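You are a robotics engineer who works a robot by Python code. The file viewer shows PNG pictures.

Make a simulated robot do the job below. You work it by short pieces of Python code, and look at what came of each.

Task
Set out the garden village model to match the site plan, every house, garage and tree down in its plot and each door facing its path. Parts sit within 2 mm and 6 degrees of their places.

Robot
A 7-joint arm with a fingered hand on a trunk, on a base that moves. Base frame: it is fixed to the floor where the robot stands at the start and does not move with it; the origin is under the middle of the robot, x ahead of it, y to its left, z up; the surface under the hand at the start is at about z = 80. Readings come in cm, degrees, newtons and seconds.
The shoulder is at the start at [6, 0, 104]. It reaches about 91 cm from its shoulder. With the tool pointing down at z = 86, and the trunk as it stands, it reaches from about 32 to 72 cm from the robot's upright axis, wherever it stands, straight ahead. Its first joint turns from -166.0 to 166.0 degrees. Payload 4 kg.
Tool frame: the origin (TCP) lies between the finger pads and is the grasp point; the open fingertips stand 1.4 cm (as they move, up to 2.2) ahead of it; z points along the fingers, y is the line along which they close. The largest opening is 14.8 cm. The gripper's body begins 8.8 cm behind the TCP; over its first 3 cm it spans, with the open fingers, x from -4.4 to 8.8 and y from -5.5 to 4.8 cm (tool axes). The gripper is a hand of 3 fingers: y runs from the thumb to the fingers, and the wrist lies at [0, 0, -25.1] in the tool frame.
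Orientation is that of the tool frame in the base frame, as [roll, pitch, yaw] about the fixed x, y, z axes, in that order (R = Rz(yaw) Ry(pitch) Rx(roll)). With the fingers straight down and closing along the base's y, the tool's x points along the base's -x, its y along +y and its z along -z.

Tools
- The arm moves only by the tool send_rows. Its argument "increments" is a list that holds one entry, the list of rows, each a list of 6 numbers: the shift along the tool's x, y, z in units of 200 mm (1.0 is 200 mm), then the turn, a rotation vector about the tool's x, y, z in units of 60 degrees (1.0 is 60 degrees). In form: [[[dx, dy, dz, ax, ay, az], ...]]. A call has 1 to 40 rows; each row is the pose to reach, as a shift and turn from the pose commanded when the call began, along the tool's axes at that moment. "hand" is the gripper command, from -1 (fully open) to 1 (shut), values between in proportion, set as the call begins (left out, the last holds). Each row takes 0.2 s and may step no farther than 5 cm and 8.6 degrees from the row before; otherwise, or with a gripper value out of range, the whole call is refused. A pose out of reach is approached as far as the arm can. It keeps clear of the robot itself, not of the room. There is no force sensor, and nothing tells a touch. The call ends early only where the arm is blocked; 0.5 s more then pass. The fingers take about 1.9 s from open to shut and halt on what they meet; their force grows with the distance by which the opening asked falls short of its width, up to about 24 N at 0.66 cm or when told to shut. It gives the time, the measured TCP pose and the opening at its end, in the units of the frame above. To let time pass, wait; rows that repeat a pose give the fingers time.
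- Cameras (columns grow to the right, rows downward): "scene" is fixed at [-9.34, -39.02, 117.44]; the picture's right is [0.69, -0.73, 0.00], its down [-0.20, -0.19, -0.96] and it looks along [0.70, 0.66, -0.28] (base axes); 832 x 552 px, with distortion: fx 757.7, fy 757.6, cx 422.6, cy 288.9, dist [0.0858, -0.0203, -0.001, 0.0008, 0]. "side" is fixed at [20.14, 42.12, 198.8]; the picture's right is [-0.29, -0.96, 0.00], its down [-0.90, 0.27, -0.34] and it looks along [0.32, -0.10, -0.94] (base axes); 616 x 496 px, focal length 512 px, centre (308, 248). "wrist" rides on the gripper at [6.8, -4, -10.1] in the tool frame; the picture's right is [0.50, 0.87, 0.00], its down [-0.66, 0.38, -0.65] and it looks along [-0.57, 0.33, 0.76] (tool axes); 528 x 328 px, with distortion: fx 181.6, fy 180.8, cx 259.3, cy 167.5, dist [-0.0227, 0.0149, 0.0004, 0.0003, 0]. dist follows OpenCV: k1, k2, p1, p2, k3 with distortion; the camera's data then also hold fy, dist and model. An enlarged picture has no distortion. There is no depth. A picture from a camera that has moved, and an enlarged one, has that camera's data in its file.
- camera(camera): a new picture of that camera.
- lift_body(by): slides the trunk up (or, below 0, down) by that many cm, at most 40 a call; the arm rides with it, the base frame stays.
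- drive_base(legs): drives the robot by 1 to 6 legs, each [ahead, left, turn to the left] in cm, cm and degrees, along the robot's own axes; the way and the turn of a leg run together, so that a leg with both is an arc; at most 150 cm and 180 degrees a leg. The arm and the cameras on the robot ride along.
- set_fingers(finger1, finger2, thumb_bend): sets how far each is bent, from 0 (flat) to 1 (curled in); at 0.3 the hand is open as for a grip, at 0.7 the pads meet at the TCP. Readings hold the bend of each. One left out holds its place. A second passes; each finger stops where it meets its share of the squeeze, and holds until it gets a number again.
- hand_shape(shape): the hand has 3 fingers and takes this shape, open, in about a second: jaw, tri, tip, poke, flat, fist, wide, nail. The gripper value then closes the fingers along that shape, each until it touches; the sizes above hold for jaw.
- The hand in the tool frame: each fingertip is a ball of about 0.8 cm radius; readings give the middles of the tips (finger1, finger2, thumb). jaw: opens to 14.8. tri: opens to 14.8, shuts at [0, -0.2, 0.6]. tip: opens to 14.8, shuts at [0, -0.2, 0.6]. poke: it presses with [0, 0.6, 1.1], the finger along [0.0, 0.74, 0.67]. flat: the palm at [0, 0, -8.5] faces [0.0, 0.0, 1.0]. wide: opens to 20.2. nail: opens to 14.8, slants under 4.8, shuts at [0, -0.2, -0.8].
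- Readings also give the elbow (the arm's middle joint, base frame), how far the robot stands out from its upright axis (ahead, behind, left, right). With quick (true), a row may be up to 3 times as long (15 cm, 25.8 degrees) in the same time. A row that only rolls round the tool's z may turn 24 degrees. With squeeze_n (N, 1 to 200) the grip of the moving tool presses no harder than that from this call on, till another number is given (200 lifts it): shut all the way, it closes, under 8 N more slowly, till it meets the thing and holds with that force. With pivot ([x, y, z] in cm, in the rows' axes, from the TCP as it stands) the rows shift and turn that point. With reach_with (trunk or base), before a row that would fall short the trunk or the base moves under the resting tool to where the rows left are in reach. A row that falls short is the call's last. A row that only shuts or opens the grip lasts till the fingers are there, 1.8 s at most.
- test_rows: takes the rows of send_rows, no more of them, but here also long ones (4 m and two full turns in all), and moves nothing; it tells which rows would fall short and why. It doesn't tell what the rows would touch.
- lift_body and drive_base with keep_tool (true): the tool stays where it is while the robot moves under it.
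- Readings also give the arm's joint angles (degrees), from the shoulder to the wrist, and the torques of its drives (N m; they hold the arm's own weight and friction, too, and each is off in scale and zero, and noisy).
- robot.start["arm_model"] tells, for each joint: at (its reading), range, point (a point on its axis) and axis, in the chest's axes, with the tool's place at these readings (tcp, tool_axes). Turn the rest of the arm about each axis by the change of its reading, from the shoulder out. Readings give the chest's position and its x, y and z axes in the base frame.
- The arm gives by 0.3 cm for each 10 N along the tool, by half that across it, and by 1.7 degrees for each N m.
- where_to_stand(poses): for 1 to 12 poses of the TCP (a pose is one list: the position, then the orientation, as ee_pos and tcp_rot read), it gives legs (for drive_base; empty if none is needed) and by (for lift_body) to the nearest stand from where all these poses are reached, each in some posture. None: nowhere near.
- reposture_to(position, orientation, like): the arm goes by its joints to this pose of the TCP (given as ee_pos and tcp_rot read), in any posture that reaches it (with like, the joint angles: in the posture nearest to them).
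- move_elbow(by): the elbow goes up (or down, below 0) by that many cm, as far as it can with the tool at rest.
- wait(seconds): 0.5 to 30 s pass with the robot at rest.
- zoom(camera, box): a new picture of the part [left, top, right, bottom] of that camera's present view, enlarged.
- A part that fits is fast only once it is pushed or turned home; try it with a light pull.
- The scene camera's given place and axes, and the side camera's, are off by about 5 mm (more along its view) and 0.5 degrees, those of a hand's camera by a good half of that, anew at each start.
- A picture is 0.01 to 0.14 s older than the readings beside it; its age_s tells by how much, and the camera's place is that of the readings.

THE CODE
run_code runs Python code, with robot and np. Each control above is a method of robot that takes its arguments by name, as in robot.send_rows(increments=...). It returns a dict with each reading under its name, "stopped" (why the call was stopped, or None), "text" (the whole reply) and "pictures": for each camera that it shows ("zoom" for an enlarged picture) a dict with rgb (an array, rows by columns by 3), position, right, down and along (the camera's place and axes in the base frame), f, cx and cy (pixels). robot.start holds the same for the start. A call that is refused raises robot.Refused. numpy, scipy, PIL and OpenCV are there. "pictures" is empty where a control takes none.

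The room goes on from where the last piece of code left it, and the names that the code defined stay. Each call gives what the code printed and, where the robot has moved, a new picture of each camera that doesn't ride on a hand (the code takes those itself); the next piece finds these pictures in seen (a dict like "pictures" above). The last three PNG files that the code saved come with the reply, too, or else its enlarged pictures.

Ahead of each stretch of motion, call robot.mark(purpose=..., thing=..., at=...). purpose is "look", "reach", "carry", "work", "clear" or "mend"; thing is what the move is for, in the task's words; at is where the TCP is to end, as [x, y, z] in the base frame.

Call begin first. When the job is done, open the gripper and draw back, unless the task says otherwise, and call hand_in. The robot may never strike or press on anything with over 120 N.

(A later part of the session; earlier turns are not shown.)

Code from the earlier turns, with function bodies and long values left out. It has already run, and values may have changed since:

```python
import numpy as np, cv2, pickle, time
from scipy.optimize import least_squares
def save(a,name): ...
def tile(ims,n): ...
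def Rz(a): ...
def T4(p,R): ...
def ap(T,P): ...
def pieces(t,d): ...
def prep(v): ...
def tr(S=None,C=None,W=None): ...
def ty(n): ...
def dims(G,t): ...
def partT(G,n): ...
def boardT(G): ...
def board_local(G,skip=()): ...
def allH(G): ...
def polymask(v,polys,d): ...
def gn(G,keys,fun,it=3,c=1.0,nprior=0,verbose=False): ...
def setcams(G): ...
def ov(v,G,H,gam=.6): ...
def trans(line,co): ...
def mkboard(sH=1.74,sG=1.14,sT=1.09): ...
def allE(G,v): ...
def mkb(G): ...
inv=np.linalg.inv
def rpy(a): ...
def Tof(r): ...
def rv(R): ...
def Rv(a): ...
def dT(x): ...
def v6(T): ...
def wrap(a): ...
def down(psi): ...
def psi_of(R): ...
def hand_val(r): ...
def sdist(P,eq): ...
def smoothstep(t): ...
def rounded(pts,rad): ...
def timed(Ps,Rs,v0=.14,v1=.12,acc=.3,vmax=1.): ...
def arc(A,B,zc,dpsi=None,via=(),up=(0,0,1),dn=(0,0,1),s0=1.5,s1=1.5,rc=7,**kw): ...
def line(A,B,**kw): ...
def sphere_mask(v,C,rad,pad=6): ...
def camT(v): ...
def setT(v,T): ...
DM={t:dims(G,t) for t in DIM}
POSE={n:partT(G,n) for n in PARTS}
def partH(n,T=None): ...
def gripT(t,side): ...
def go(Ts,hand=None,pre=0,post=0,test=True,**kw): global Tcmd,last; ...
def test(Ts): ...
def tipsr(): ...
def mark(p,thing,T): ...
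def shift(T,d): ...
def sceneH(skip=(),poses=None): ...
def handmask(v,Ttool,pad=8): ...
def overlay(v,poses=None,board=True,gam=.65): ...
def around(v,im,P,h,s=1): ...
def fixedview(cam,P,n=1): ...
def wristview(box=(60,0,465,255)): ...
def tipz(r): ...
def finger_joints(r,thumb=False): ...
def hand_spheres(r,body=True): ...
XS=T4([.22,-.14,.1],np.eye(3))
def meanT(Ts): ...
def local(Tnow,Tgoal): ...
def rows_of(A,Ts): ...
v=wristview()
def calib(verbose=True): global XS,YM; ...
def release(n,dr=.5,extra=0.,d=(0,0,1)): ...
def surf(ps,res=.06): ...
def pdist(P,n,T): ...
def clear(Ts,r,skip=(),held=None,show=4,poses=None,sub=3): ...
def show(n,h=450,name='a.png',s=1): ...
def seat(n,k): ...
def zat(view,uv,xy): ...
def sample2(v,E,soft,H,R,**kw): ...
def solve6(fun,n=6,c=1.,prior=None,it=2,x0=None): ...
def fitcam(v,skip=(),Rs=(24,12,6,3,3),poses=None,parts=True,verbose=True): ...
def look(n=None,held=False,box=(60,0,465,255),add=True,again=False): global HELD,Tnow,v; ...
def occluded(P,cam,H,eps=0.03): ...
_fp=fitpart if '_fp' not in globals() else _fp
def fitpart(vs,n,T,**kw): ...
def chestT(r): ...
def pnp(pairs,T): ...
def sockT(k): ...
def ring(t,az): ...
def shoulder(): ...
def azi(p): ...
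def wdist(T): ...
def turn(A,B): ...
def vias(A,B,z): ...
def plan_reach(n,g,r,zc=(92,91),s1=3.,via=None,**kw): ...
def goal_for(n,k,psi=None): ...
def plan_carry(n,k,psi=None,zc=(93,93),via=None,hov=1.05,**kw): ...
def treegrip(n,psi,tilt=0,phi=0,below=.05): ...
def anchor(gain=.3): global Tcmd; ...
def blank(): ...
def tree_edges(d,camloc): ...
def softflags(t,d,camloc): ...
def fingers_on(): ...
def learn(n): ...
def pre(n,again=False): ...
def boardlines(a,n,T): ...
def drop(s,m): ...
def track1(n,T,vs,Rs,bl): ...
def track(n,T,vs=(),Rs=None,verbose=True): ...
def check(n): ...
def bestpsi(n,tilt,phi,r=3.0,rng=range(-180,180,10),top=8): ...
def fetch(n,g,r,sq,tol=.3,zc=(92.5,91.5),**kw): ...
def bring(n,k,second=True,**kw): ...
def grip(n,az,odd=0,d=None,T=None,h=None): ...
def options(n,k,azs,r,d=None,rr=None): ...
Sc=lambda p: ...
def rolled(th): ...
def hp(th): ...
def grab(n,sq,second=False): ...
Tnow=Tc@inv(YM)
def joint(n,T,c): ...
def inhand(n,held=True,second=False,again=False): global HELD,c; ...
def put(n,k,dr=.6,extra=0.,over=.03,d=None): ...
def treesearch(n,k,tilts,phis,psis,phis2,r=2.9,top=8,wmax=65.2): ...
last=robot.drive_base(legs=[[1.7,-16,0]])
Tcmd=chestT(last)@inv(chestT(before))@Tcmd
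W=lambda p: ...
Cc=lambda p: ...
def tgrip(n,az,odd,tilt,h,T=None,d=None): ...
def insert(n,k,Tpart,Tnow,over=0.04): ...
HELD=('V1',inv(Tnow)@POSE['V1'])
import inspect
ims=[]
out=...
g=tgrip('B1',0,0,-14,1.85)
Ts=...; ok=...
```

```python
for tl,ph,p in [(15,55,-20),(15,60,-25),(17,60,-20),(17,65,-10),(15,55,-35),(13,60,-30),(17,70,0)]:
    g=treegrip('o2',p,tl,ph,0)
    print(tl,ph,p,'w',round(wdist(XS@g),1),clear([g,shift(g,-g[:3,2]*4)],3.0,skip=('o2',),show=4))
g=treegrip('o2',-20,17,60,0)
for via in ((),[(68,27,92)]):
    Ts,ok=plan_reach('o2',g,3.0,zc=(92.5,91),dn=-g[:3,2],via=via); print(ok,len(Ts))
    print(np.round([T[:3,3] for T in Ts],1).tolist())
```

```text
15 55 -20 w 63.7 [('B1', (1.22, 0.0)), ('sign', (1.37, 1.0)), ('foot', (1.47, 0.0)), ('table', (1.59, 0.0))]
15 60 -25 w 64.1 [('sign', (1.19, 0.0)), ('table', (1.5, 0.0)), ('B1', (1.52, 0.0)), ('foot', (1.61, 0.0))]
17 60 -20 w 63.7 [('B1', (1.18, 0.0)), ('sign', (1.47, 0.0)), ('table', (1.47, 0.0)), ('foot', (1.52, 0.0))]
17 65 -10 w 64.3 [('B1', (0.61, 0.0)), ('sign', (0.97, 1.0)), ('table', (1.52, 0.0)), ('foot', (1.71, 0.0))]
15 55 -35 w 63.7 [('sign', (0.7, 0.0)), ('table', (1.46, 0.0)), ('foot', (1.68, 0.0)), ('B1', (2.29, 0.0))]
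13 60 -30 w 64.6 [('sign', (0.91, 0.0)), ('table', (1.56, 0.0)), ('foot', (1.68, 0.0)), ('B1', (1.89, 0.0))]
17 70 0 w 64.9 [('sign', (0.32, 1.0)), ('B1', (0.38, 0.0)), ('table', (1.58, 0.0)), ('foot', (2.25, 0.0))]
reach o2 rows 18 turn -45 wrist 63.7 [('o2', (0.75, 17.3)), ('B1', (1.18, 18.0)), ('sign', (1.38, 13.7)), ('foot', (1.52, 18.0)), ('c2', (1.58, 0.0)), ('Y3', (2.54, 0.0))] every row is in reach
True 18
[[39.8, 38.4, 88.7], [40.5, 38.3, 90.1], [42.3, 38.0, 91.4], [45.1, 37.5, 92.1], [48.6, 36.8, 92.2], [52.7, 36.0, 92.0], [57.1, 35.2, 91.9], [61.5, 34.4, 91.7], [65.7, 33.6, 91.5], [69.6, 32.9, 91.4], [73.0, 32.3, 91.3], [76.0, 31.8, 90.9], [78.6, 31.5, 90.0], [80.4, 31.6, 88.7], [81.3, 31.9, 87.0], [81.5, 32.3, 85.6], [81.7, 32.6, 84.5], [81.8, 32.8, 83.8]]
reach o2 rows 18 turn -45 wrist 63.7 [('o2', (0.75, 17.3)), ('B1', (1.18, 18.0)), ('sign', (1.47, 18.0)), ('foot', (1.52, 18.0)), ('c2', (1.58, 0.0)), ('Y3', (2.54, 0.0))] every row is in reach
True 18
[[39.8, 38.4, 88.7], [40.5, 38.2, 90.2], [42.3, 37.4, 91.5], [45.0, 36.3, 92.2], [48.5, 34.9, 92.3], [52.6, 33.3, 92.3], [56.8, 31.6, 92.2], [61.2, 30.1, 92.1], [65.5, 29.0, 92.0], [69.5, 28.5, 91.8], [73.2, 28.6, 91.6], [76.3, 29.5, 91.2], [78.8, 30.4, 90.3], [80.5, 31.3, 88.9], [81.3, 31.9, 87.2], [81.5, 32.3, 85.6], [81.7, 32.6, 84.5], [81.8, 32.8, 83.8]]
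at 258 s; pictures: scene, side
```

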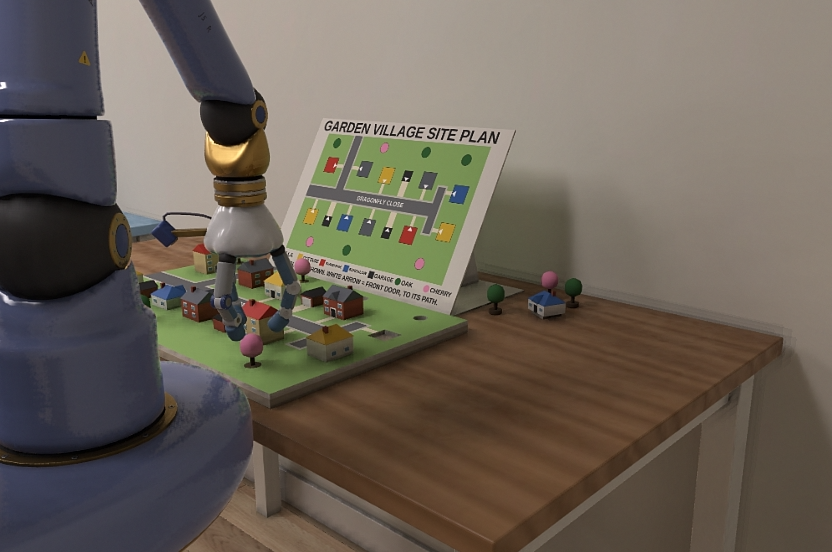

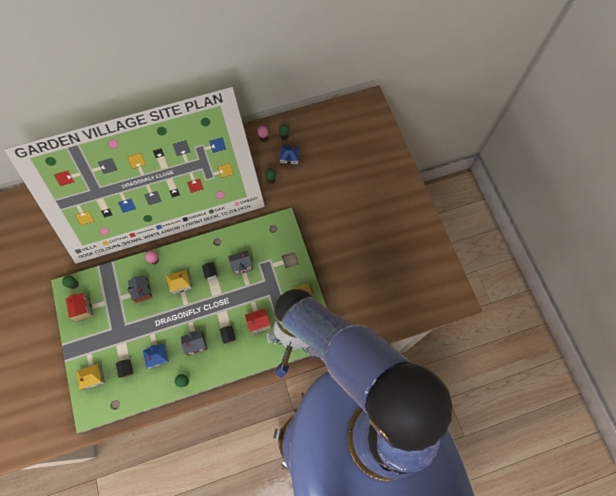

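```python
g=treegrip('o2',-20,17,60,0)
fetch('o2',g,3.0,5,zc=(92.5,91),dn=-g[:3,2],via=[(68,27,92)])
```

```text
reach o2 rows 18 turn -45 wrist 63.7 [('o2', (0.75, 17.3)), ('B1', (1.18, 18.0)), ('sign', (1.47, 18.0)), ('foot', (1.52, 18.0)), ('c2', (1.58, 0.0)), ('Y3', (2.54, 0.0))] every row is in reach
rows 18 t 262.2 stopped None pos [81.77, 32.8, 83.93] err [-0.02  0.05  0.13] [0.02 0.11 0.16] tips r [2.98, 3.02, 3.08] q [-8.3, 66.0, -24.3, 45.3, 40.6, 67.1, 4.5]
cam fit n 423 med 0.21 inl 0.84
cam vs predicted [-0.01 -0.   -0.15] [-0.01  0.06 -0.04]
o2 fit n [146] med 0.84 inl 0.59
o2 on the table, shift [-0.   -0.01  0.  ]
learned 251 edge points
tool against the grip pose [ 0.02 -0.06  0.02  0.19 -0.04 -0.06]
rows 1 t 263.3 stopped None pos [81.77, 32.79, 83.96] err [-0.02  0.02  0.12] [-0.02 -0.01  0.18] tips r [2.06, 1.95, 2.03] q [-8.3, 66.0, -24.3, 45.4, 40.6, 67.0, 4.4]
cam fit n 379 med 0.11 inl 0.93
cam vs predicted [-0.03  0.01 -0.17] [-0.05  0.   -0.09]
o2 track n 168 [] scores [86, 95, 116] med 0.47 inl 0.83
o2 shift from expected [ 0.17  0.02  0.2  -2.3  -4.46  0.04]
  tips in its frame [[1.53, 1.14, 3.64], [0.34, -1.98, 2.55], [-1.9, 0.59, 3.13]]
at 263 s; pictures: scene, side, a.png
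```

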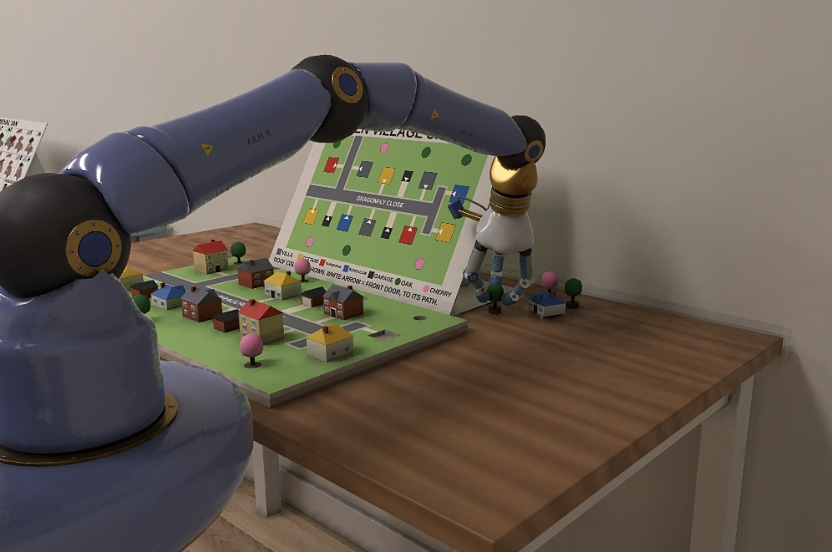

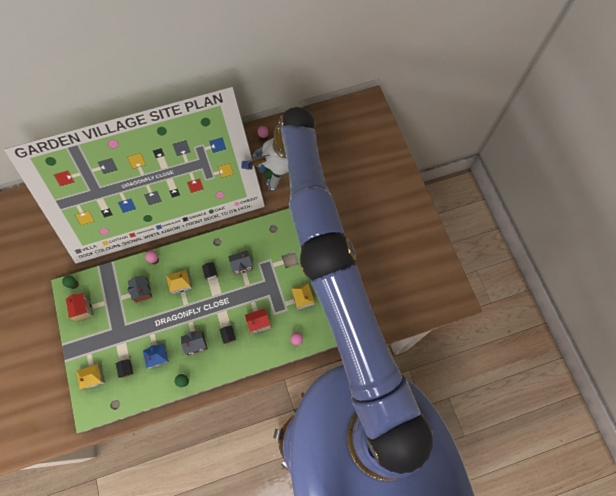

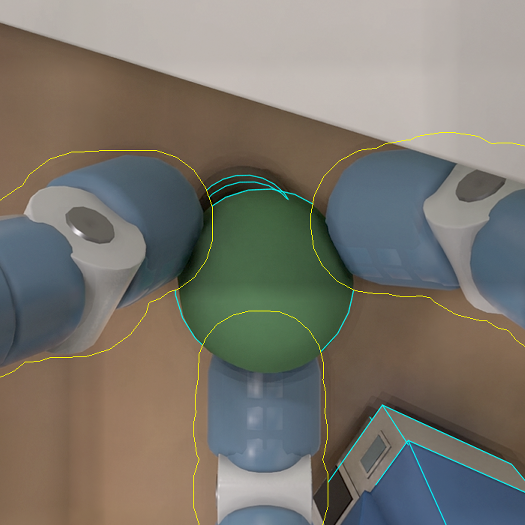

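```python
for psi in (-20,10,40):
    Ts,ok,goal=plan_carry('o2','ob',psi=psi,zc=(89.5,89.5),up=-Tcmd[:3,2],via=[(71,31,90)])
    print(psi,ok,clear([inv(XS)@T for T in Ts],2.0,held=HELD,skip=('table','board'),show=5))
    print(np.round([T[:3,3] for T in Ts],1).tolist())
    q=inv(XS)@goal; print('   release',clear([q,shift(q,[0,0,-1]),shift(q,[0,0,3])],2.9,skip=('o2',),show=4))
```

```text
carry o2 ob rows 15 turn 0 wrist 54.9 [('foot', (1.6, 0.0)), ('sign', (1.76, 3.0)), ('B1', (1.78, 0.0)), ('foot*', (2.02, 0.0)), ('V1', (2.51, 13.7)), ('G1', (2.64, 13.3))] every row is in reach
  at release [('board', (0.5, 0.0)), ('G1', (1.75, 0.0)), ('V1', (2.22, 0.0)), ('foot', (3.33, 0.0))]
-20 True [('sign', (1.76, 1.7)), ('B1', (2.0, 0.0)), ('foot', (2.48, 0.0)), ('foot*', (2.48, 0.0)), ('V1', (2.51, 12.7))]
[[81.7, 32.5, 84.7], [81.4, 32.1, 86.2], [80.7, 31.6, 88.1], [78.3, 31.3, 89.4], [75.0, 31.2, 89.8], [71.9, 33.4, 89.9], [70.5, 36.8, 89.8], [69.8, 40.1, 89.8], [69.5, 43.0, 89.7], [69.1, 45.5, 89.6], [68.9, 47.7, 89.3], [68.6, 49.4, 88.9], [68.6, 49.9, 87.6], [68.6, 49.9, 86.6], [68.6, 49.9, 85.8]]
   release [('board', (-0.53, 1.0)), ('G1', (1.21, 1.0)), ('table', (1.33, 1.0)), ('V1', (1.87, 1.0))]
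carry o2 ob rows 15 turn 30 wrist 58.8 [('foot', (1.6, 0.0)), ('sign', (1.76, 3.0)), ('B1', (1.78, 0.0)), ('foot*', (2.02, 0.0)), ('V1', (2.19, 15.0)), ('G1', (2.64, 13.3))] every row is in reach
  at release [('board', (0.5, 0.0)), ('V1', (1.19, 0.0)), ('foot', (2.59, 0.0)), ('G1', (2.65, 0.0))]
10 True [('sign', (1.76, 1.7)), ('B1', (2.0, 0.0)), ('V1', (2.21, 14.0)), ('foot', (2.48, 0.0)), ('foot*', (2.48, 0.0))]
[[81.7, 32.5, 84.7], [81.4, 32.1, 86.2], [80.7, 31.6, 88.1], [78.3, 31.3, 89.4], [75.0, 31.2, 89.8], [71.9, 33.5, 89.9], [70.5, 36.8, 89.8], [69.9, 40.1, 89.8], [69.6, 43.0, 89.7], [69.2, 45.5, 89.6], [69.0, 47.7, 89.3], [68.8, 49.5, 88.9], [68.7, 49.9, 87.6], [68.7, 49.9, 86.6], [68.7, 49.9, 85.8]]
   release [('board', (-0.53, 1.0)), ('V1', (0.95, 1.0)), ('table', (1.33, 1.0)), ('foot', (2.11, 1.0))]
carry o2 ob rows 17 turn 60 wrist 62.7 [('foot', (1.6, 0.0)), ('sign', (1.71, 3.3)), ('B1', (1.78, 0.0)), ('foot*', (2.02, 0.0)), ('V1', (2.38, 16.7)), ('G1', (2.78, 17.0))] every row is in reach
  at release [('board', (0.5, 0.0)), ('V1', (1.96, 0.0)), ('foot', (1.96, 0.0)), ('sign', (2.05, 0.0))]
40 True [('sign', (1.72, 2.3)), ('B1', (2.0, 0.0)), ('V1', (2.38, 15.7)), ('foot', (2.48, 0.0)), ('foot*', (2.48, 0.0))]
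[[81.7, 32.5, 84.7], [81.4, 32.1, 86.2], [80.7, 31.6, 88.1], [78.3, 31.3, 89.4], [75.4, 31.2, 89.8], [72.8, 32.4, 89.9], [71.3, 34.7, 89.9], [70.5, 37.1, 89.8], [70.1, 39.4, 89.8], [69.8, 41.6, 89.7], [69.6, 43.7, 89.7], [69.3, 45.7, 89.6], [69.1, 47.8, 89.3], [68.9, 49.5, 88.9], [68.8, 50.0, 87.6], [68.8, 50.0, 86.6], [68.8, 50.0, 85.8]]
   release [('board', (-0.53, 1.0)), ('table', (1.33, 1.0)), ('foot', (1.34, 1.0)), ('sign', (1.51, 1.0))]
at 263 s; pictures: scene, side
```

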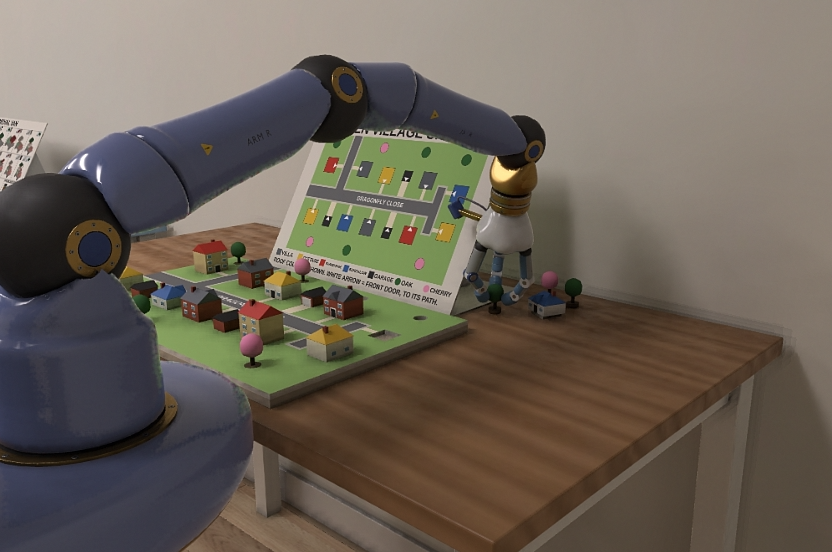

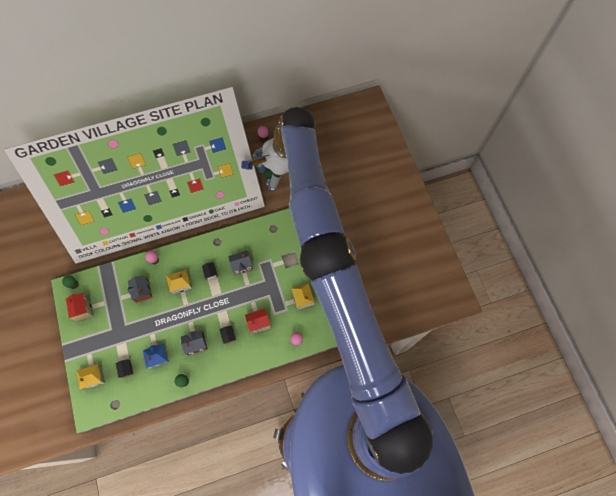

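```python
P=ap(sockT('ob'),[0,0,2])
ims=[]
for cam in ('scene','side'):
    a=fixedview(cam,P); ps=dict(POSE); ps['o2']=shift(sockT('ob'),[0,0,1.05])
    ims.append(around(a,overlay(a,ps),P,200,2))
save(tile(ims,2),'a.png')
```

```text
at 263 s; pictures: a.png
```

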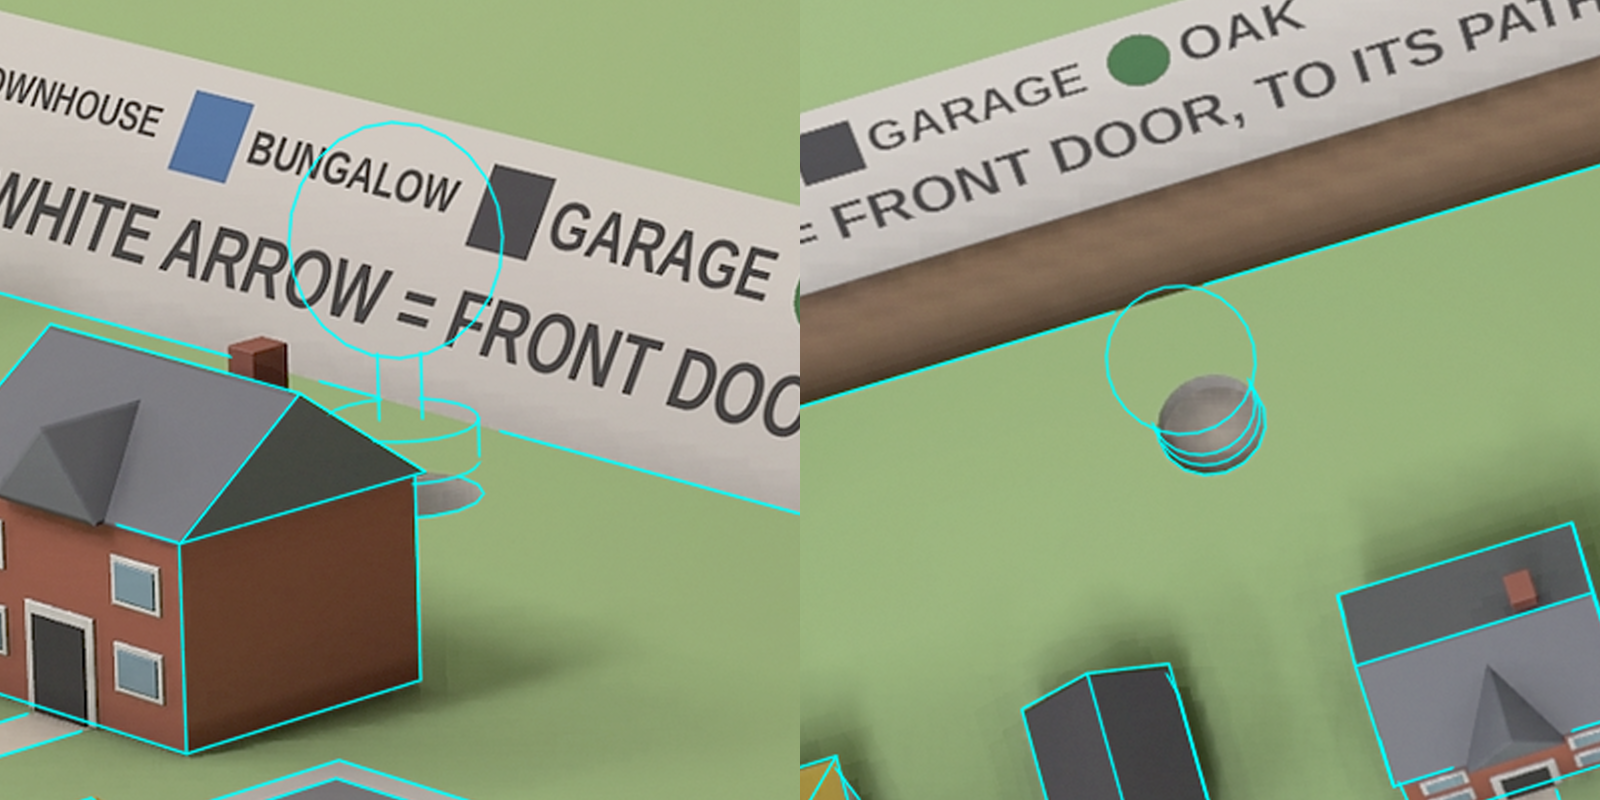

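```python
bring('o2','ob',psi=40,zc=(89.5,89.5),up=-Tcmd[:3,2],via=[(71,31,90)])
```

```text
carry o2 ob rows 17 turn 60 wrist 62.7 [('foot', (1.6, 0.0)), ('sign', (1.71, 3.3)), ('B1', (1.78, 0.0)), ('foot*', (2.02, 0.0)), ('V1', (2.38, 16.7)), ('G1', (2.78, 17.0))] every row is in reach
  at release [('board', (0.5, 0.0)), ('V1', (1.96, 0.0)), ('foot', (1.96, 0.0)), ('sign', (2.05, 0.0))]
rows 17 t 267.1 stopped None pos [68.84, 50.09, 85.73] err [ 0.01  0.08 -0.12] [-0.22 -0.04 -0.37] tips r [1.41, 1.32, 1.47] q [-23.0, 60.1, -15.0, 51.5, 27.9, 80.5, -32.6]
cam fit n 1323 med 0.9 inl 0.53
cam vs predicted [-0.   -0.    0.13] [-0.06  0.03  0.11]
o2 track n 66 [] scores [35, 35, 37] med 0.72 inl 0.68
o2 shift from expected [-0.02  0.1   0.29 -0.19 -1.24 -0.  ]
  scene camera: n 84 inl 0.43 depth shift 0.04 not used
o2 in socket ob [-0.1   0.1   1.35  0.69 -0.81  0.  ]
at 267 s; pictures: scene, side, a.png
```

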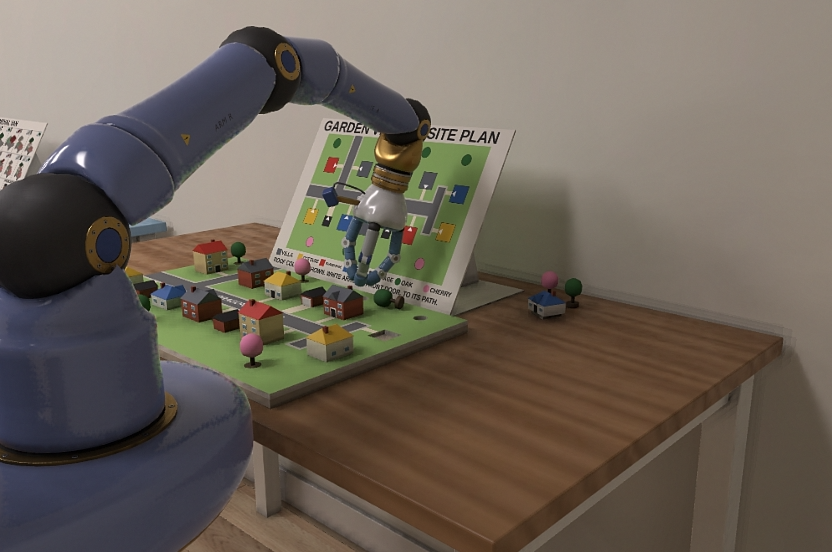

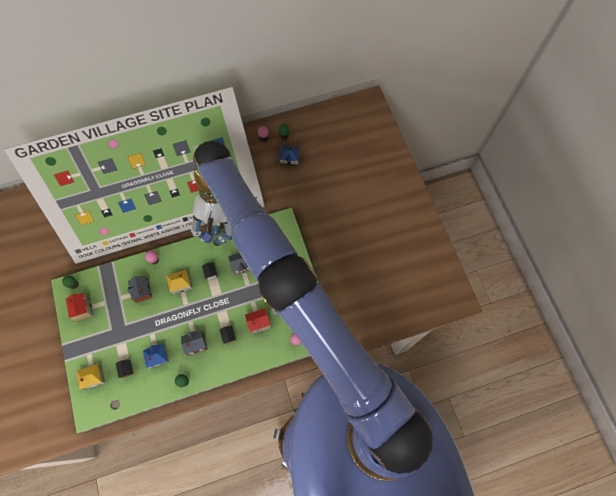

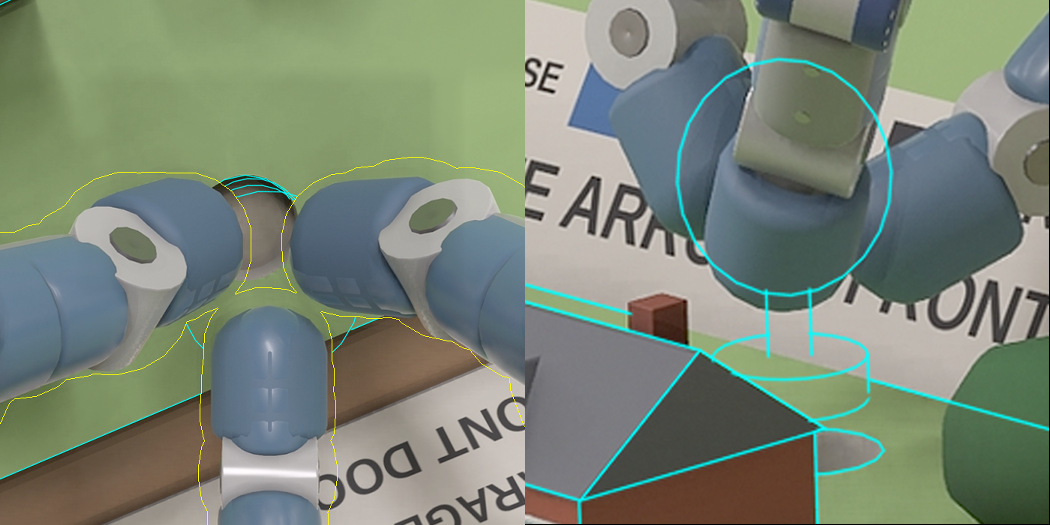

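```python
HELD=None
P=np.array([68.5,42.5,83.])
c=fixedview('scene',P); s_=fixedview('side',P)
ps={k:T for k,T in POSE.items() if k!='o2'}
im1=around(c,overlay(c,ps),P,230,2); im2=around(s_,overlay(s_,ps),P,230,2)
save(tile([im1,im2],2),'a.png')
print([a for a in dir(c) if not a.startswith('__')])
print(c.proj(np.array([P])), s_.proj(np.array([P])))
r=robot.camera(camera='wrist'); save(r['pictures']['wrist']['rgb'],'b.png')
print(last['text'])
```

```text
['R', 'R0', 'cam', 'cx', 'cy', 'f', 'onz', 'pos', 'pos0', 'proj', 'ray', 'rgb']
[[415.38 274.48]] [[307.69 247.64]]
clock: 267.1
ee_pos: [68.84, 50.09, 85.73]
tcp_rot: [-177.7, -17.1, 129.2]
finger_gap: 1.25
shape: jaw
bend: [0.67, 0.67, 0.67]
fingertips: [[1.24, 0.68, 0.63], [-1.14, 0.66, 0.66], [0.02, -1.47, 0.57]]
joint angles: [-23.0, 60.1, -15.0, 51.5, 27.9, 80.5, -32.6]
joint torques: [0.19, -21.56, -1.15, -5.96, 0.19, 0.22, 0.0]
elbow: [43.3, 38.28, 117.86]
joints allow a turn about the tool's z of: [210.0, -150.0]
trunk travel left (down, up): [-47.4, 11.6]
robot x, y, heading: [8.43, 27.12, 0.1]
stands out: [70.6, 31.4, 34.0, 28.0]
chest position: [8.57, 26.99, 103.86]
chest axes: [[1.0, 0.0033, -0.0002], [-0.0033, 1.0, -0.0002], [0.0002, 0.0002, 1.0]]
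at 267 s; pictures: a.png, b.png
```

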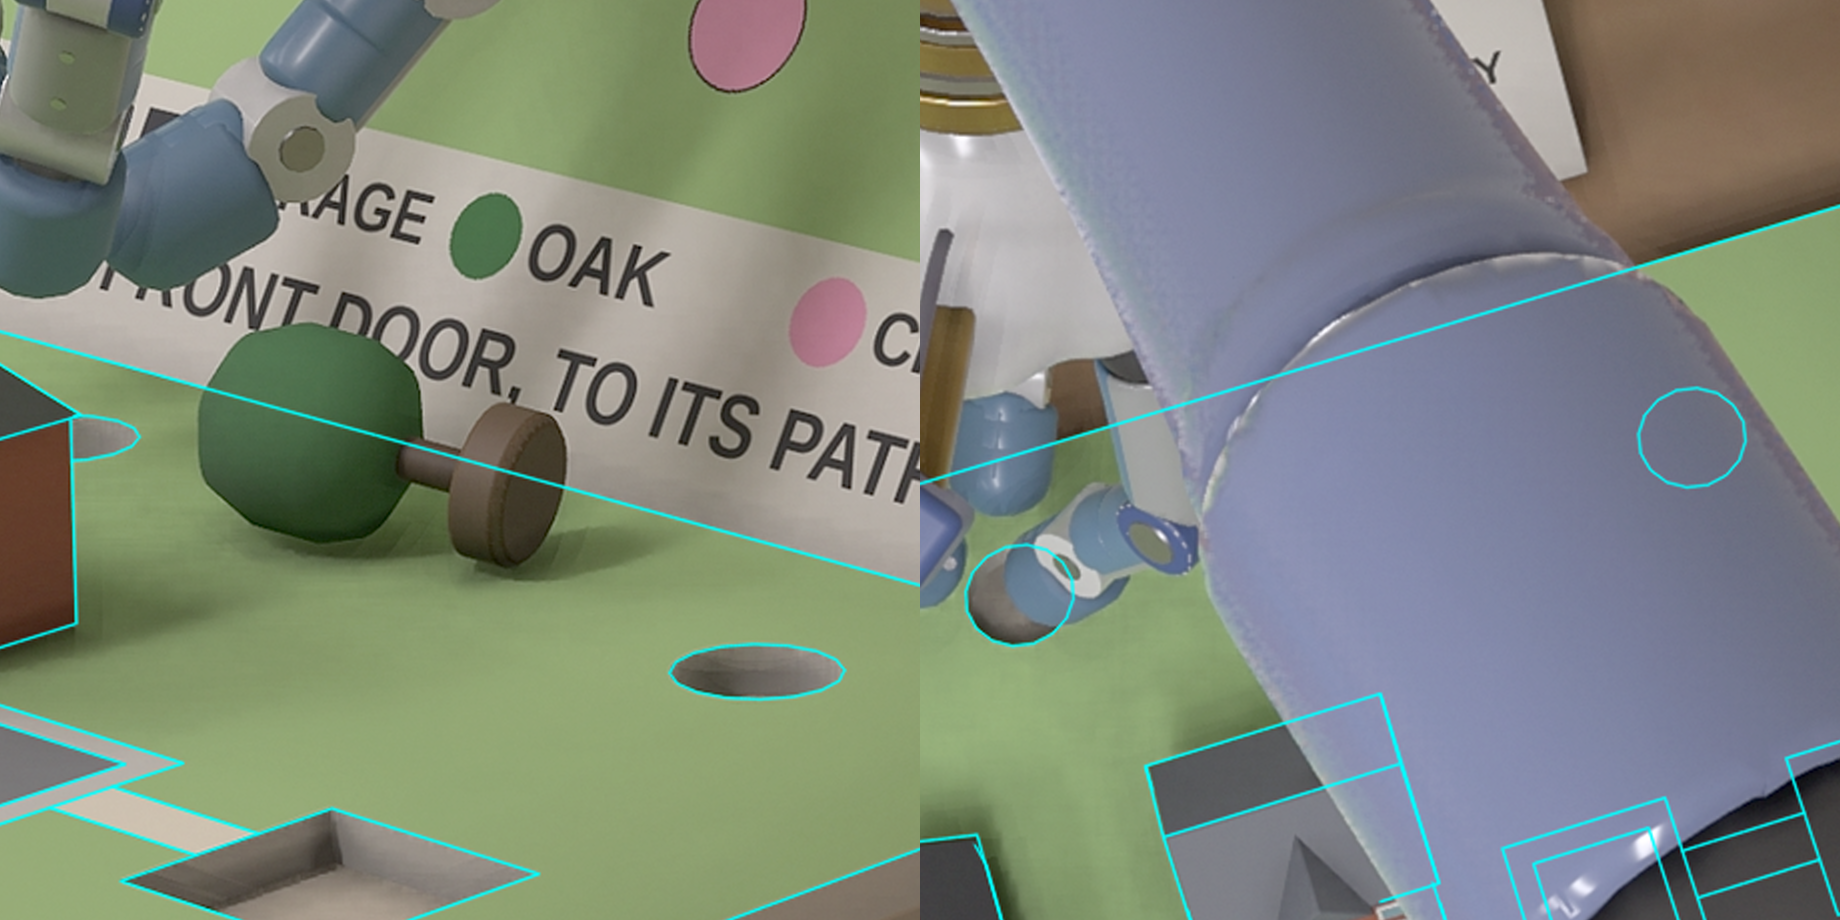

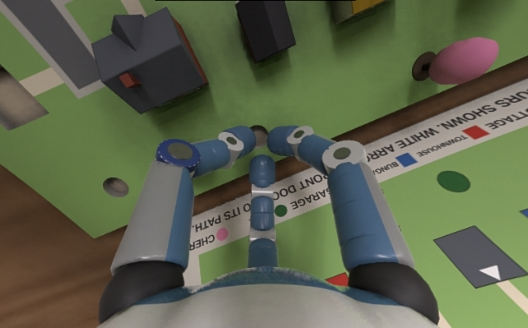

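```python
ZB=81.72
def lying(x,y,be,ga=7.,hc=1.44):
    a=np.array([np.cos(np.radians(be))*np.cos(np.radians(ga)),np.sin(np.radians(be))*np.cos(np.radians(ga)),np.sin(np.radians(ga))])
    e2=np.array([-np.sin(np.radians(be)),np.cos(np.radians(be)),0]); e1=np.cross(e2,a)
    return T4(np.array([x,y,ZB+hc])-a*DM['T']['hc'],np.c_[e1,e2,a])
c=fixedview('scene',P)
c0=c.proj(np.array([P]))[0]
# picked in the 2x crop above
to=lambda u,v_: np.array([c0[0]-230+u/2,c0[1]-230+v_/2])
prs=[([0,0,3.215],to(311,432)),([0,0,0.],to(530,488)),([0,0,.67],to(487,482))]
s=least_squares(lambda x:np.concatenate([c.proj(ap(lying(*x),np.array([p])))[0]-uv for p,uv in prs]),[68,43,100]); print(s.x,s.fun)
ps=dict(POSE); ps['o2']=lying(*s.x)
save(around(c,overlay(c,ps),P,160,3),'a.png')
np.save('/tmp/c_a.npy',c.rgb)
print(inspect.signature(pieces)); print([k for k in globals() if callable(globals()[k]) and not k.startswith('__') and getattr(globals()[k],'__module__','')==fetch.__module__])
```

```text
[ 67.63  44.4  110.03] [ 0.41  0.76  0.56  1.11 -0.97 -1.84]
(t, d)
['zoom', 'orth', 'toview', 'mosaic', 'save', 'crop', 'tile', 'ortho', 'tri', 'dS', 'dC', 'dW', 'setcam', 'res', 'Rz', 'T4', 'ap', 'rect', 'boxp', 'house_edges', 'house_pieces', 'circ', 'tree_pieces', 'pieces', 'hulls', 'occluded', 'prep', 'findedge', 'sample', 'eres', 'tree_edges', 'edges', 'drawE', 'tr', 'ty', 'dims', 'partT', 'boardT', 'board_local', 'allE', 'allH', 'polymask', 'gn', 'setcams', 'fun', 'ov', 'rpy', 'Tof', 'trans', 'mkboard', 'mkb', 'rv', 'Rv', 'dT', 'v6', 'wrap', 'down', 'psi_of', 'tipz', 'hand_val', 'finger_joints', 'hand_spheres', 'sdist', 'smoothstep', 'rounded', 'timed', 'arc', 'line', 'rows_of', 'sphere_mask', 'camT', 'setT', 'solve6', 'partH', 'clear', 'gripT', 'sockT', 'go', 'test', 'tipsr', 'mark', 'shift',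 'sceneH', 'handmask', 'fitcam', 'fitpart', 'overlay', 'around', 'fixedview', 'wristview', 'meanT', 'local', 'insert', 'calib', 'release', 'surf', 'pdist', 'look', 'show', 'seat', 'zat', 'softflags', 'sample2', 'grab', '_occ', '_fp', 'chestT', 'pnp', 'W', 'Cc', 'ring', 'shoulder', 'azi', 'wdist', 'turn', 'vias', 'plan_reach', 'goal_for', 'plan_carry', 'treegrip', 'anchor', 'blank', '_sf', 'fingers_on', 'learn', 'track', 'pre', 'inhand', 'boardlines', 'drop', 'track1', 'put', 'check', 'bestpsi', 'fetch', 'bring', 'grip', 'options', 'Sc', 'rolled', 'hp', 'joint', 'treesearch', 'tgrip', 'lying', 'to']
at 267 s; pictures: a.png
```

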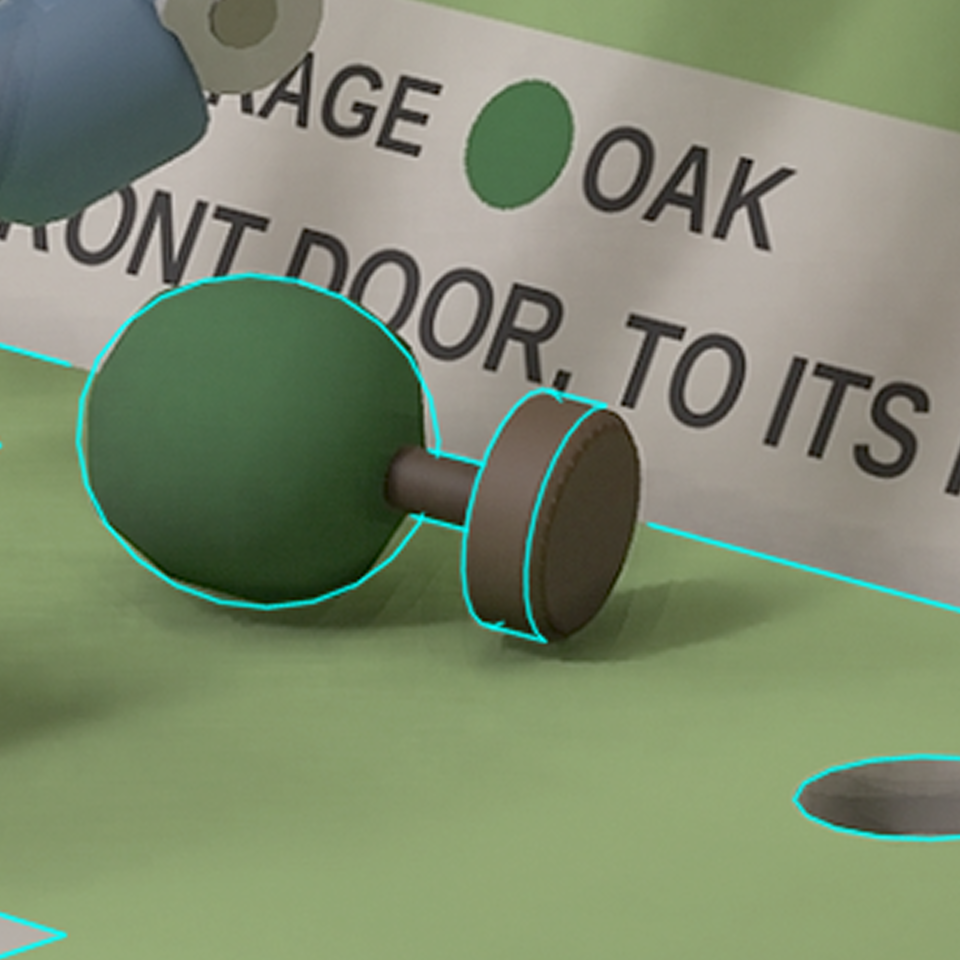

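```python
POSE['o2']=lying(*s.x); BE=s.x[2]
def liegrip(al,odd=1,T=None,dz=0.):
    T=POSE['o2'] if T is None else T; cen=ap(T,[0,0,DM['T']['hc']])+[0,0,dz]; a=T[:3,2]; be=np.degrees(np.arctan2(a[1],a[0]))
    R=down(be+180+120*odd); e2=np.array([-np.sin(np.radians(be)),np.cos(np.radians(be)),0])
    R=Rv(e2*al)@R
    return T4(cen-R[:,2]*.62,R)
for al in (0,4,7,10):
    g=liegrip(al,1)
    print('al',al,'psi',round(psi_of(g[:3,:3])[0]),'tool z',np.round(g[:3,2],2),'angle to axis',round(np.degrees(np.arccos(-g[:3,2]@POSE['o2'][:3,2])),1),clear([g,shift(g,-g[:3,2]*3)],2.7,show=3),clear([g,g],2.2,skip=('o2',),show=1))
g=liegrip(6,1); rel=inv(POSE['o2'])@g
for ph in (50,70,90):
  for tt in (0,4,8,12):
    # tree frame: -x is up when lying, so the fingers point along +x of the tree
    Tt=T4(sockT('oc')[:3,3],Rz(ph)@Rv([0,tt,0])); q=Tt@rel
    print(ph,tt,'lean',round(np.degrees(np.arccos(-q[2,2])),1),'w',round(wdist(XS@q),1),clear([q,q],2.1,skip=('o2',),show=3),clear([q,q],2.7,skip=('o2',),show=1))
print(robot.start['arm_model'])
```

```text
al 0 psi 50 tool z [ 0.  0. -1.] angle to axis 83.0 [('o2', (0.29, 0.0)), ('board', (0.41, 0.0)), ('V1', (2.08, 0.3))] [('board', (0.41, 0.0))]
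al 4 psi 50 tool z [ 0.02 -0.07 -1.  ] angle to axis 79.0 [('board', (0.21, 0.0)), ('o2', (0.31, 0.0)), ('V1', (1.99, 0.3))] [('board', (0.24, 0.7))]
al 7 psi 50 tool z [ 0.04 -0.11 -0.99] angle to axis 76.0 [('board', (0.07, 0.0)), ('o2', (0.31, 0.0)), ('V1', (1.92, 0.3))] [('board', (0.12, 0.0))]
al 10 psi 50 tool z [ 0.06 -0.16 -0.98] angle to axis 73.0 [('board', (-0.08, 0.0)), ('o2', (0.31, 0.0)), ('table', (1.77, 0.0))] [('board', (0.0, 0.0))]
50 0 lean 77.0 w 40.9 [('board', (-0.17, 0.0)), ('table', (1.68, 0.0)), ('Y3', (2.95, 0.0))] [('board', (-0.33, 0.0))]
50 4 lean 73.0 w 40.6 [('board', (0.17, 0.0)), ('table', (2.02, 0.0)), ('Y3', (2.98, 0.7))] [('board', (-0.09, 0.0))]
50 8 lean 69.0 w 40.5 [('board', (0.22, 0.7)), ('table', (2.07, 0.7)), ('Y3', (2.8, 0.0))] [('board', (-0.04, 0.7))]
50 12 lean 65.0 w 40.5 [('board', (0.26, 0.0)), ('table', (2.11, 0.0)), ('Y3', (3.22, 0.0))] [('board', (0.01, 0.0))]
70 0 lean 77.0 w 48.9 [('board', (-0.17, 0.0)), ('table', (1.68, 0.0)), ('foot', (3.42, 0.0))] [('board', (-0.33, 0.0))]
70 4 lean 73.0 w 48.5 [('board', (0.17, 0.0)), ('table', (2.02, 0.0)), ('foot', (3.38, 0.7))] [('board', (-0.09, 0.0))]
70 8 lean 69.0 w 48.2 [('board', (0.22, 0.0)), ('table', (2.07, 0.0)), ('foot', (3.33, 0.7))] [('board', (-0.04, 0.0))]
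70 12 lean 65.0 w 47.9 [('board', (0.26, 0.0)), ('table', (2.11, 0.0)), ('foot', (3.29, 0.0))] [('board', (0.01, 0.0))]
90 0 lean 77.0 w 57.3 [('board', (-0.17, 0.0)), ('table', (1.68, 0.0)), ('foot', (2.47, 0.0))] [('board', (-0.33, 0.0))]
90 4 lean 73.0 w 56.7 [('board', (0.17, 0.0)), ('table', (2.02, 0.0)), ('foot', (2.47, 0.0))] [('board', (-0.09, 0.0))]
90 8 lean 69.0 w 56.2 [('board', (0.22, 0.0)), ('table', (2.07, 0.0)), ('foot', (2.34, 0.7))] [('board', (-0.04, 0.0))]
90 12 lean 65.0 w 55.7 [('board', (0.26, 0.0)), ('table', (2.11, 0.0)), ('foot', (2.23, 0.0))] [('board', (0.01, 0.0))]
{'at': [-3.17, -3.94, 3.32, 107.54, 0.23, 76.4, -83.57], 'range': [[-164.0, 164.0], [-84.0, 118.0], [-147.0, 147.0], [2.0, 147.0], [-164.0, 164.0], [-115.0, 115.0], [-172.0, 172.0]], 'point': [[6.0, -0.01, -16.17], [6.0, -0.01, 0.02], [5.31, -0.05, 10.09], [7.31, 0.27, 33.85], [18.15, 1.51, 34.96], [39.39, 3.9, 29.79], [39.39, 3.9, 22.79]], 'axis': [[0.0, 0.0001, -1.0], [-0.0554, 0.9985, 0.0001], [-0.0686, -0.0039, 0.9976], [-0.1129, 0.9936, -0.0039], [0.9658, 0.1088, -0.2352], [-0.112, 0.9937, -0.0001], [-0.0001, -0.0001, -1.0]], 'slides': [False, False, False, False, False, False, False], 'tcp': [39.39, 3.9, 4.72], 'tool_axes': [[-1.0, 0.0, 0.0001], [0.0, 1.0, -0.0001], [-0.0001, -0.0001, -1.0]]}
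at 267 s; pictures: none, as the robot has not moved
```

```python
g=liegrip(4,1)
Ts,ok=plan_reach('o2',g,2.9,zc=(88.2,88.2),s1=2.0,s0=1.0,rc=3)
print(np.round([T[:3,3] for T in Ts],1).tolist())
print(clear([inv(XS)@T for T in [Tcmd]+Ts],2.9,skip=('table',),show=4))
def tipup(A,rel,goalT,N=16,top=1.2):
    """A: command now; rel: tool in the tree's frame; goalT: tree pose wanted (scene). The crown's middle leads the path."""
    cen=np.array([0,0,DM['T']['hc']]); ct=ap(inv(rel),cen)
    B=XS@goalT@rel; pa,pb=ap(A,ct),ap(B,ct); w=rv(B[:3,:3]@A[:3,:3].T); out=[]
    ss=lambda x: np.clip(x,0,1)**2*(3-2*np.clip(x,0,1))
    for i in range(1,N+1):
        t=i/N; u=np.clip((t-.08)/.84,0,1); u=.55*u+.45*ss(u)
        R=Rv(w*u)@A[:3,:3]; p=pa+(pb-pa)*u
        p[2]=pa[2]+(pb[2]+top-pa[2])*(1-(1-min(t/.4,1))**2)-top*ss((t-.7)/.3)
        out.append(T4(p-R@ct,R))
    return out
rel=inv(POSE['o2'])@g
for ph in (80,95,110):
    goalT=T4(sockT('oc')[:3,3]+[0,0,1.1],Rz(ph)@Rv([0,3,0]))
    T2=tipup(XS@g,rel,goalT)
    print(ph,clear([inv(XS)@T for T in T2],2.1,held=('o2',inv(rel)),skip=('table',),show=4))
    Vv=np.concatenate(pieces('T',DM['T'])); print('  tree low',[round(ap(inv(XS)@T@inv(rel),Vv)[:,2].min()-ZB,2) for T in T2])
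    print('  step',max(np.linalg.norm(rv(a[:3,:3].T@b[:3,:3])) for a,b in zip(T2[:-1],T2[1:])))
    print('  ',test(Ts+T2))
```

```text
Traceback (most recent call last):
  File "code96", line 2, in <module>
    Ts,ok=plan_reach('o2',g,2.9,zc=(88.2,88.2),s1=2.0,s0=1.0,rc=3)
          ~~~~~~~~~~^^^^^^^^^^^^^^^^^^^^^^^^^^^^^^^^^^^^^^^^^^^^^^
TypeError: arc() got multiple values for keyword argument 's0'
at 267 s; pictures: none, as the robot has not moved
```

```python
g=liegrip(4,1)
Ts,ok=plan_reach('o2',g,2.9,zc=(88.2,88.2),s1=2.0,rc=3)
print(np.round([T[:3,3] for T in Ts],1).tolist())
print(clear([inv(XS)@T for T in [Tcmd]+Ts],2.9,skip=('table',),show=4))
def tipup(A,rel,goalT,N=16,top=1.2):
    """A: command now; rel: tool in the tree's frame; goalT: tree pose wanted (scene). The crown's middle leads the path."""
    cen=np.array([0,0,DM['T']['hc']]); ct=ap(inv(rel),cen)
    B=XS@goalT@rel; pa,pb=ap(A,ct),ap(B,ct); w=rv(B[:3,:3]@A[:3,:3].T); out=[]
    ss=lambda x: np.clip(x,0,1)**2*(3-2*np.clip(x,0,1))
    for i in range(1,N+1):
        t=i/N; u=np.clip((t-.08)/.84,0,1); u=.55*u+.45*ss(u)
        R=Rv(w*u)@A[:3,:3]; p=pa+(pb-pa)*u
        p[2]=pa[2]+(pb[2]+top-pa[2])*(1-(1-min(t/.4,1))**2)-top*ss((t-.7)/.3)
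        out.append(T4(p-R@ct,R))
    return out
rel=inv(POSE['o2'])@g
for ph in (80,95,110):
    goalT=T4(sockT('oc')[:3,3]+[0,0,1.1],Rz(ph)@Rv([0,3,0]))
    T2=tipup(XS@g,rel,goalT)
    print(ph,clear([inv(XS)@T for T in T2],2.1,held=('o2',inv(rel)),skip=('table',),show=4))
    Vv=np.concatenate(pieces('T',DM['T'])); print('  tree low',[round(ap(inv(XS)@T@inv(rel),Vv)[:,2].min()-ZB,2) for T in T2])
    print('  step',max(np.linalg.norm(rv(a[:3,:3].T@b[:3,:3])) for a,b in zip(T2[:-1],T2[1:])))
    print('  ',test(Ts+T2))
```

```text
Traceback (most recent call last):
  File "code97", line 2, in <module>
    Ts,ok=plan_reach('o2',g,2.9,zc=(88.2,88.2),s1=2.0,rc=3)
          ~~~~~~~~~~^^^^^^^^^^^^^^^^^^^^^^^^^^^^^^^^^^^^^^^
TypeError: arc() got multiple values for keyword argument 'rc'
at 267 s; pictures: none, as the robot has not moved
```

```python
g=liegrip(4,1)
Ts=arc(Tcmd,XS@g,(88.0,88.0),s0=1.0,s1=2.0,rc=3); print(test(Ts))
print(np.round([T[:3,3] for T in Ts],1).tolist())
print(clear([inv(XS)@T for T in [Tcmd]+Ts],2.9,skip=('table',),show=4))
def tipup(A,rel,goalT,N=16,top=1.2):
    """A: command now; rel: tool in the tree's frame; goalT: tree pose wanted (scene). The crown's middle leads the path."""
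    cen=np.array([0,0,DM['T']['hc']]); ct=ap(inv(rel),cen)
    B=XS@goalT@rel; pa,pb=ap(A,ct),ap(B,ct); w=rv(B[:3,:3]@A[:3,:3].T); out=[]
    ss=lambda x: np.clip(x,0,1)**2*(3-2*np.clip(x,0,1))
    for i in range(1,N+1):
        t=i/N; u=np.clip((t-.08)/.84,0,1); u=.55*u+.45*ss(u)
        R=Rv(w*u)@A[:3,:3]; p=pa+(pb-pa)*u
        p[2]=pa[2]+(pb[2]+top-pa[2])*(1-(1-min(t/.4,1))**2)-top*ss((t-.7)/.3)
        out.append(T4(p-R@ct,R))
    return out
rel=inv(POSE['o2'])@g
for ph in (80,95,110):
    goalT=T4(sockT('oc')[:3,3]+[0,0,1.1],Rz(ph)@Rv([0,3,0]))
    T2=tipup(XS@g,rel,goalT)
    print(ph,clear([inv(XS)@T for T in T2],2.1,held=('o2',inv(rel)),skip=('table',),show=4))
    Vv=np.concatenate(pieces('T',DM['T'])); print('  tree low',[round(ap(inv(XS)@T@inv(rel),Vv)[:,2].min()-ZB,2) for T in T2])
    print('  step',max(np.linalg.norm(rv(a[:3,:3].T@b[:3,:3])) for a,b in zip(T2[:-1],T2[1:])))
    print('  ',test(Ts+T2))
```

```text
every row is in reach
fingertips at the last pose, as now bent (base frame): [[67.4, 45.6, 83.3], [69.2, 44.1, 83.4], [66.9, 43.1, 83.4]]
[[68.8, 50.0, 86.8], [68.7, 49.3, 87.7], [68.5, 48.3, 87.9], [68.4, 47.3, 88.0], [68.2, 46.4, 88.0], [68.1, 45.6, 87.8], [67.9, 44.7, 87.2], [67.9, 44.3, 85.8], [67.9, 44.3, 84.7], [67.9, 44.3, 83.9]]
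[('board', (0.2, 10.0)), ('o2', (0.46, 9.3)), ('V1', (2.0, 9.3)), ('foot', (2.44, 10.0))]
80 [('board', (1.01, 15.0)), ('V1', (2.09, 0.0)), ('G1', (2.45, 0.0)), ('foot', (2.91, 13.3))]
  tree low [np.float64(0.98), np.float64(1.66), np.float64(2.08), np.float64(2.3), np.float64(2.35), np.float64(2.23), np.float64(2.0), np.float64(1.79), np.float64(1.64), np.float64(1.53), np.float64(1.48), np.float64(1.39), np.float64(1.12), np.float64(0.8), np.float64(0.52), np.float64(0.39)]
  step 7.675460987665612
   every row is in reach
fingertips at the last pose, as now bent (base frame): [[68.0, 36.6, 86.9], [69.1, 35.9, 84.9], [66.6, 36.3, 84.8]]
95 [('board', (1.01, 15.0)), ('V1', (2.09, 0.0)), ('G1', (2.45, 0.0)), ('foot', (2.49, 15.0))]
  tree low [np.float64(0.98), np.float64(1.66), np.float64(2.08), np.float64(2.3), np.float64(2.34), np.float64(2.22), np.float64(1.99), np.float64(1.78), np.float64(1.63), np.float64(1.53), np.float64(1.48), np.float64(1.38), np.float64(1.12), np.float64(0.8), np.float64(0.52), np.float64(0.39)]
  step 7.367792161562717
   every row is in reach
fingertips at the last pose, as now bent (base frame): [[67.9, 36.6, 86.9], [69.1, 36.2, 84.9], [66.6, 36.0, 84.8]]
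110 [('board', (1.01, 15.0)), ('V1', (2.09, 0.0)), ('foot', (2.39, 15.0)), ('G1', (2.45, 0.0))]
  tree low [np.float64(0.98), np.float64(1.66), np.float64(2.07), np.float64(2.29), np.float64(2.33), np.float64(2.22), np.float64(1.98), np.float64(1.78), np.float64(1.63), np.float64(1.52), np.float64(1.48), np.float64(1.38), np.float64(1.12), np.float64(0.8), np.float64(0.52), np.float64(0.39)]
  step 7.2620094742227925
   every row is in reach
fingertips at the last pose, as now bent (base frame): [[67.7, 36.6, 86.9], [69.0, 36.5, 84.9], [66.7, 35.7, 84.8]]
at 267 s; pictures: scene, side
```

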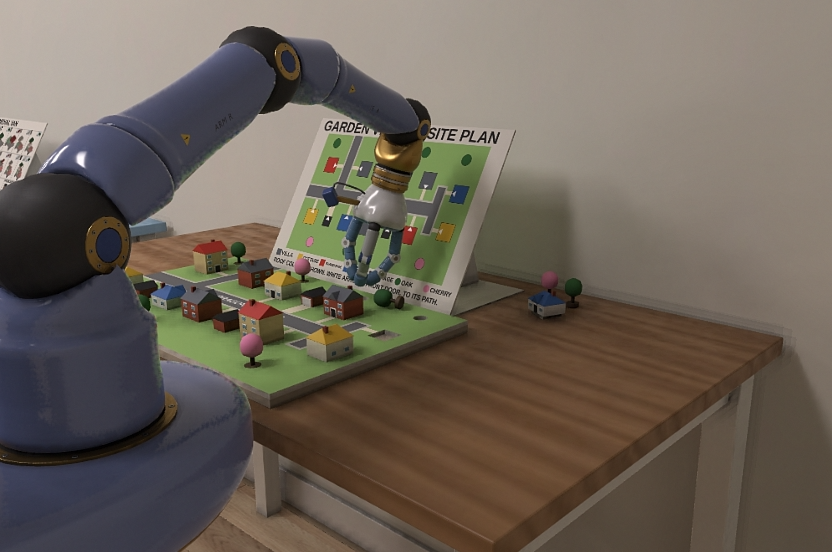

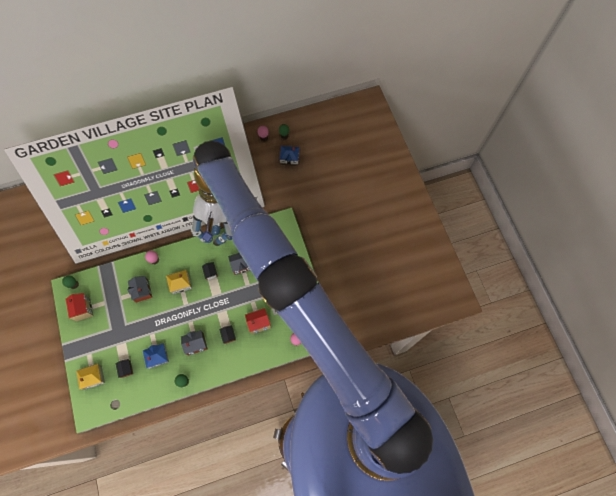

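```python
mark('mend','fallen oak tree',XS@g); go(Ts,hand=hand_val(2.9)); anchor()
out=look(); print(type(out))
P=ap(POSE['o2'],[0,0,2.2])
c=fixedview('scene',P); s_=fixedview('side',P)
print(type(v), v.cam, v.rgb.shape)
save(tile([around(v,overlay(v),P,150,2),around(c,overlay(c),P,150,2),around(s_,overlay(s_),P,150,2)],3),'a.png')
print(v6(inv(g)@Tnow))
```

```text
rows 10 t 269.5 stopped None pos [67.82, 44.17, 83.97] err [-0.04 -0.17  0.04] [ 0.04  0.16 -0.13] tips r [2.87, 2.87, 2.88] q [-33.6, 49.3, -23.3, 76.8, 16.1, 57.4, -40.6]
Traceback (most recent call last):
  File "code99", line 2, in <module>
    out=look(); print(type(out))
ValueError: matmul: Input operand 0 does not have enough dimensions (has 0, gufunc core with signature (n?,k),(k,m?)->(n?,m?) requires 1)
at 269 s; pictures: scene, side, 2639_zoom.png, 2640_zoom.png, 2641_zoom.png
```

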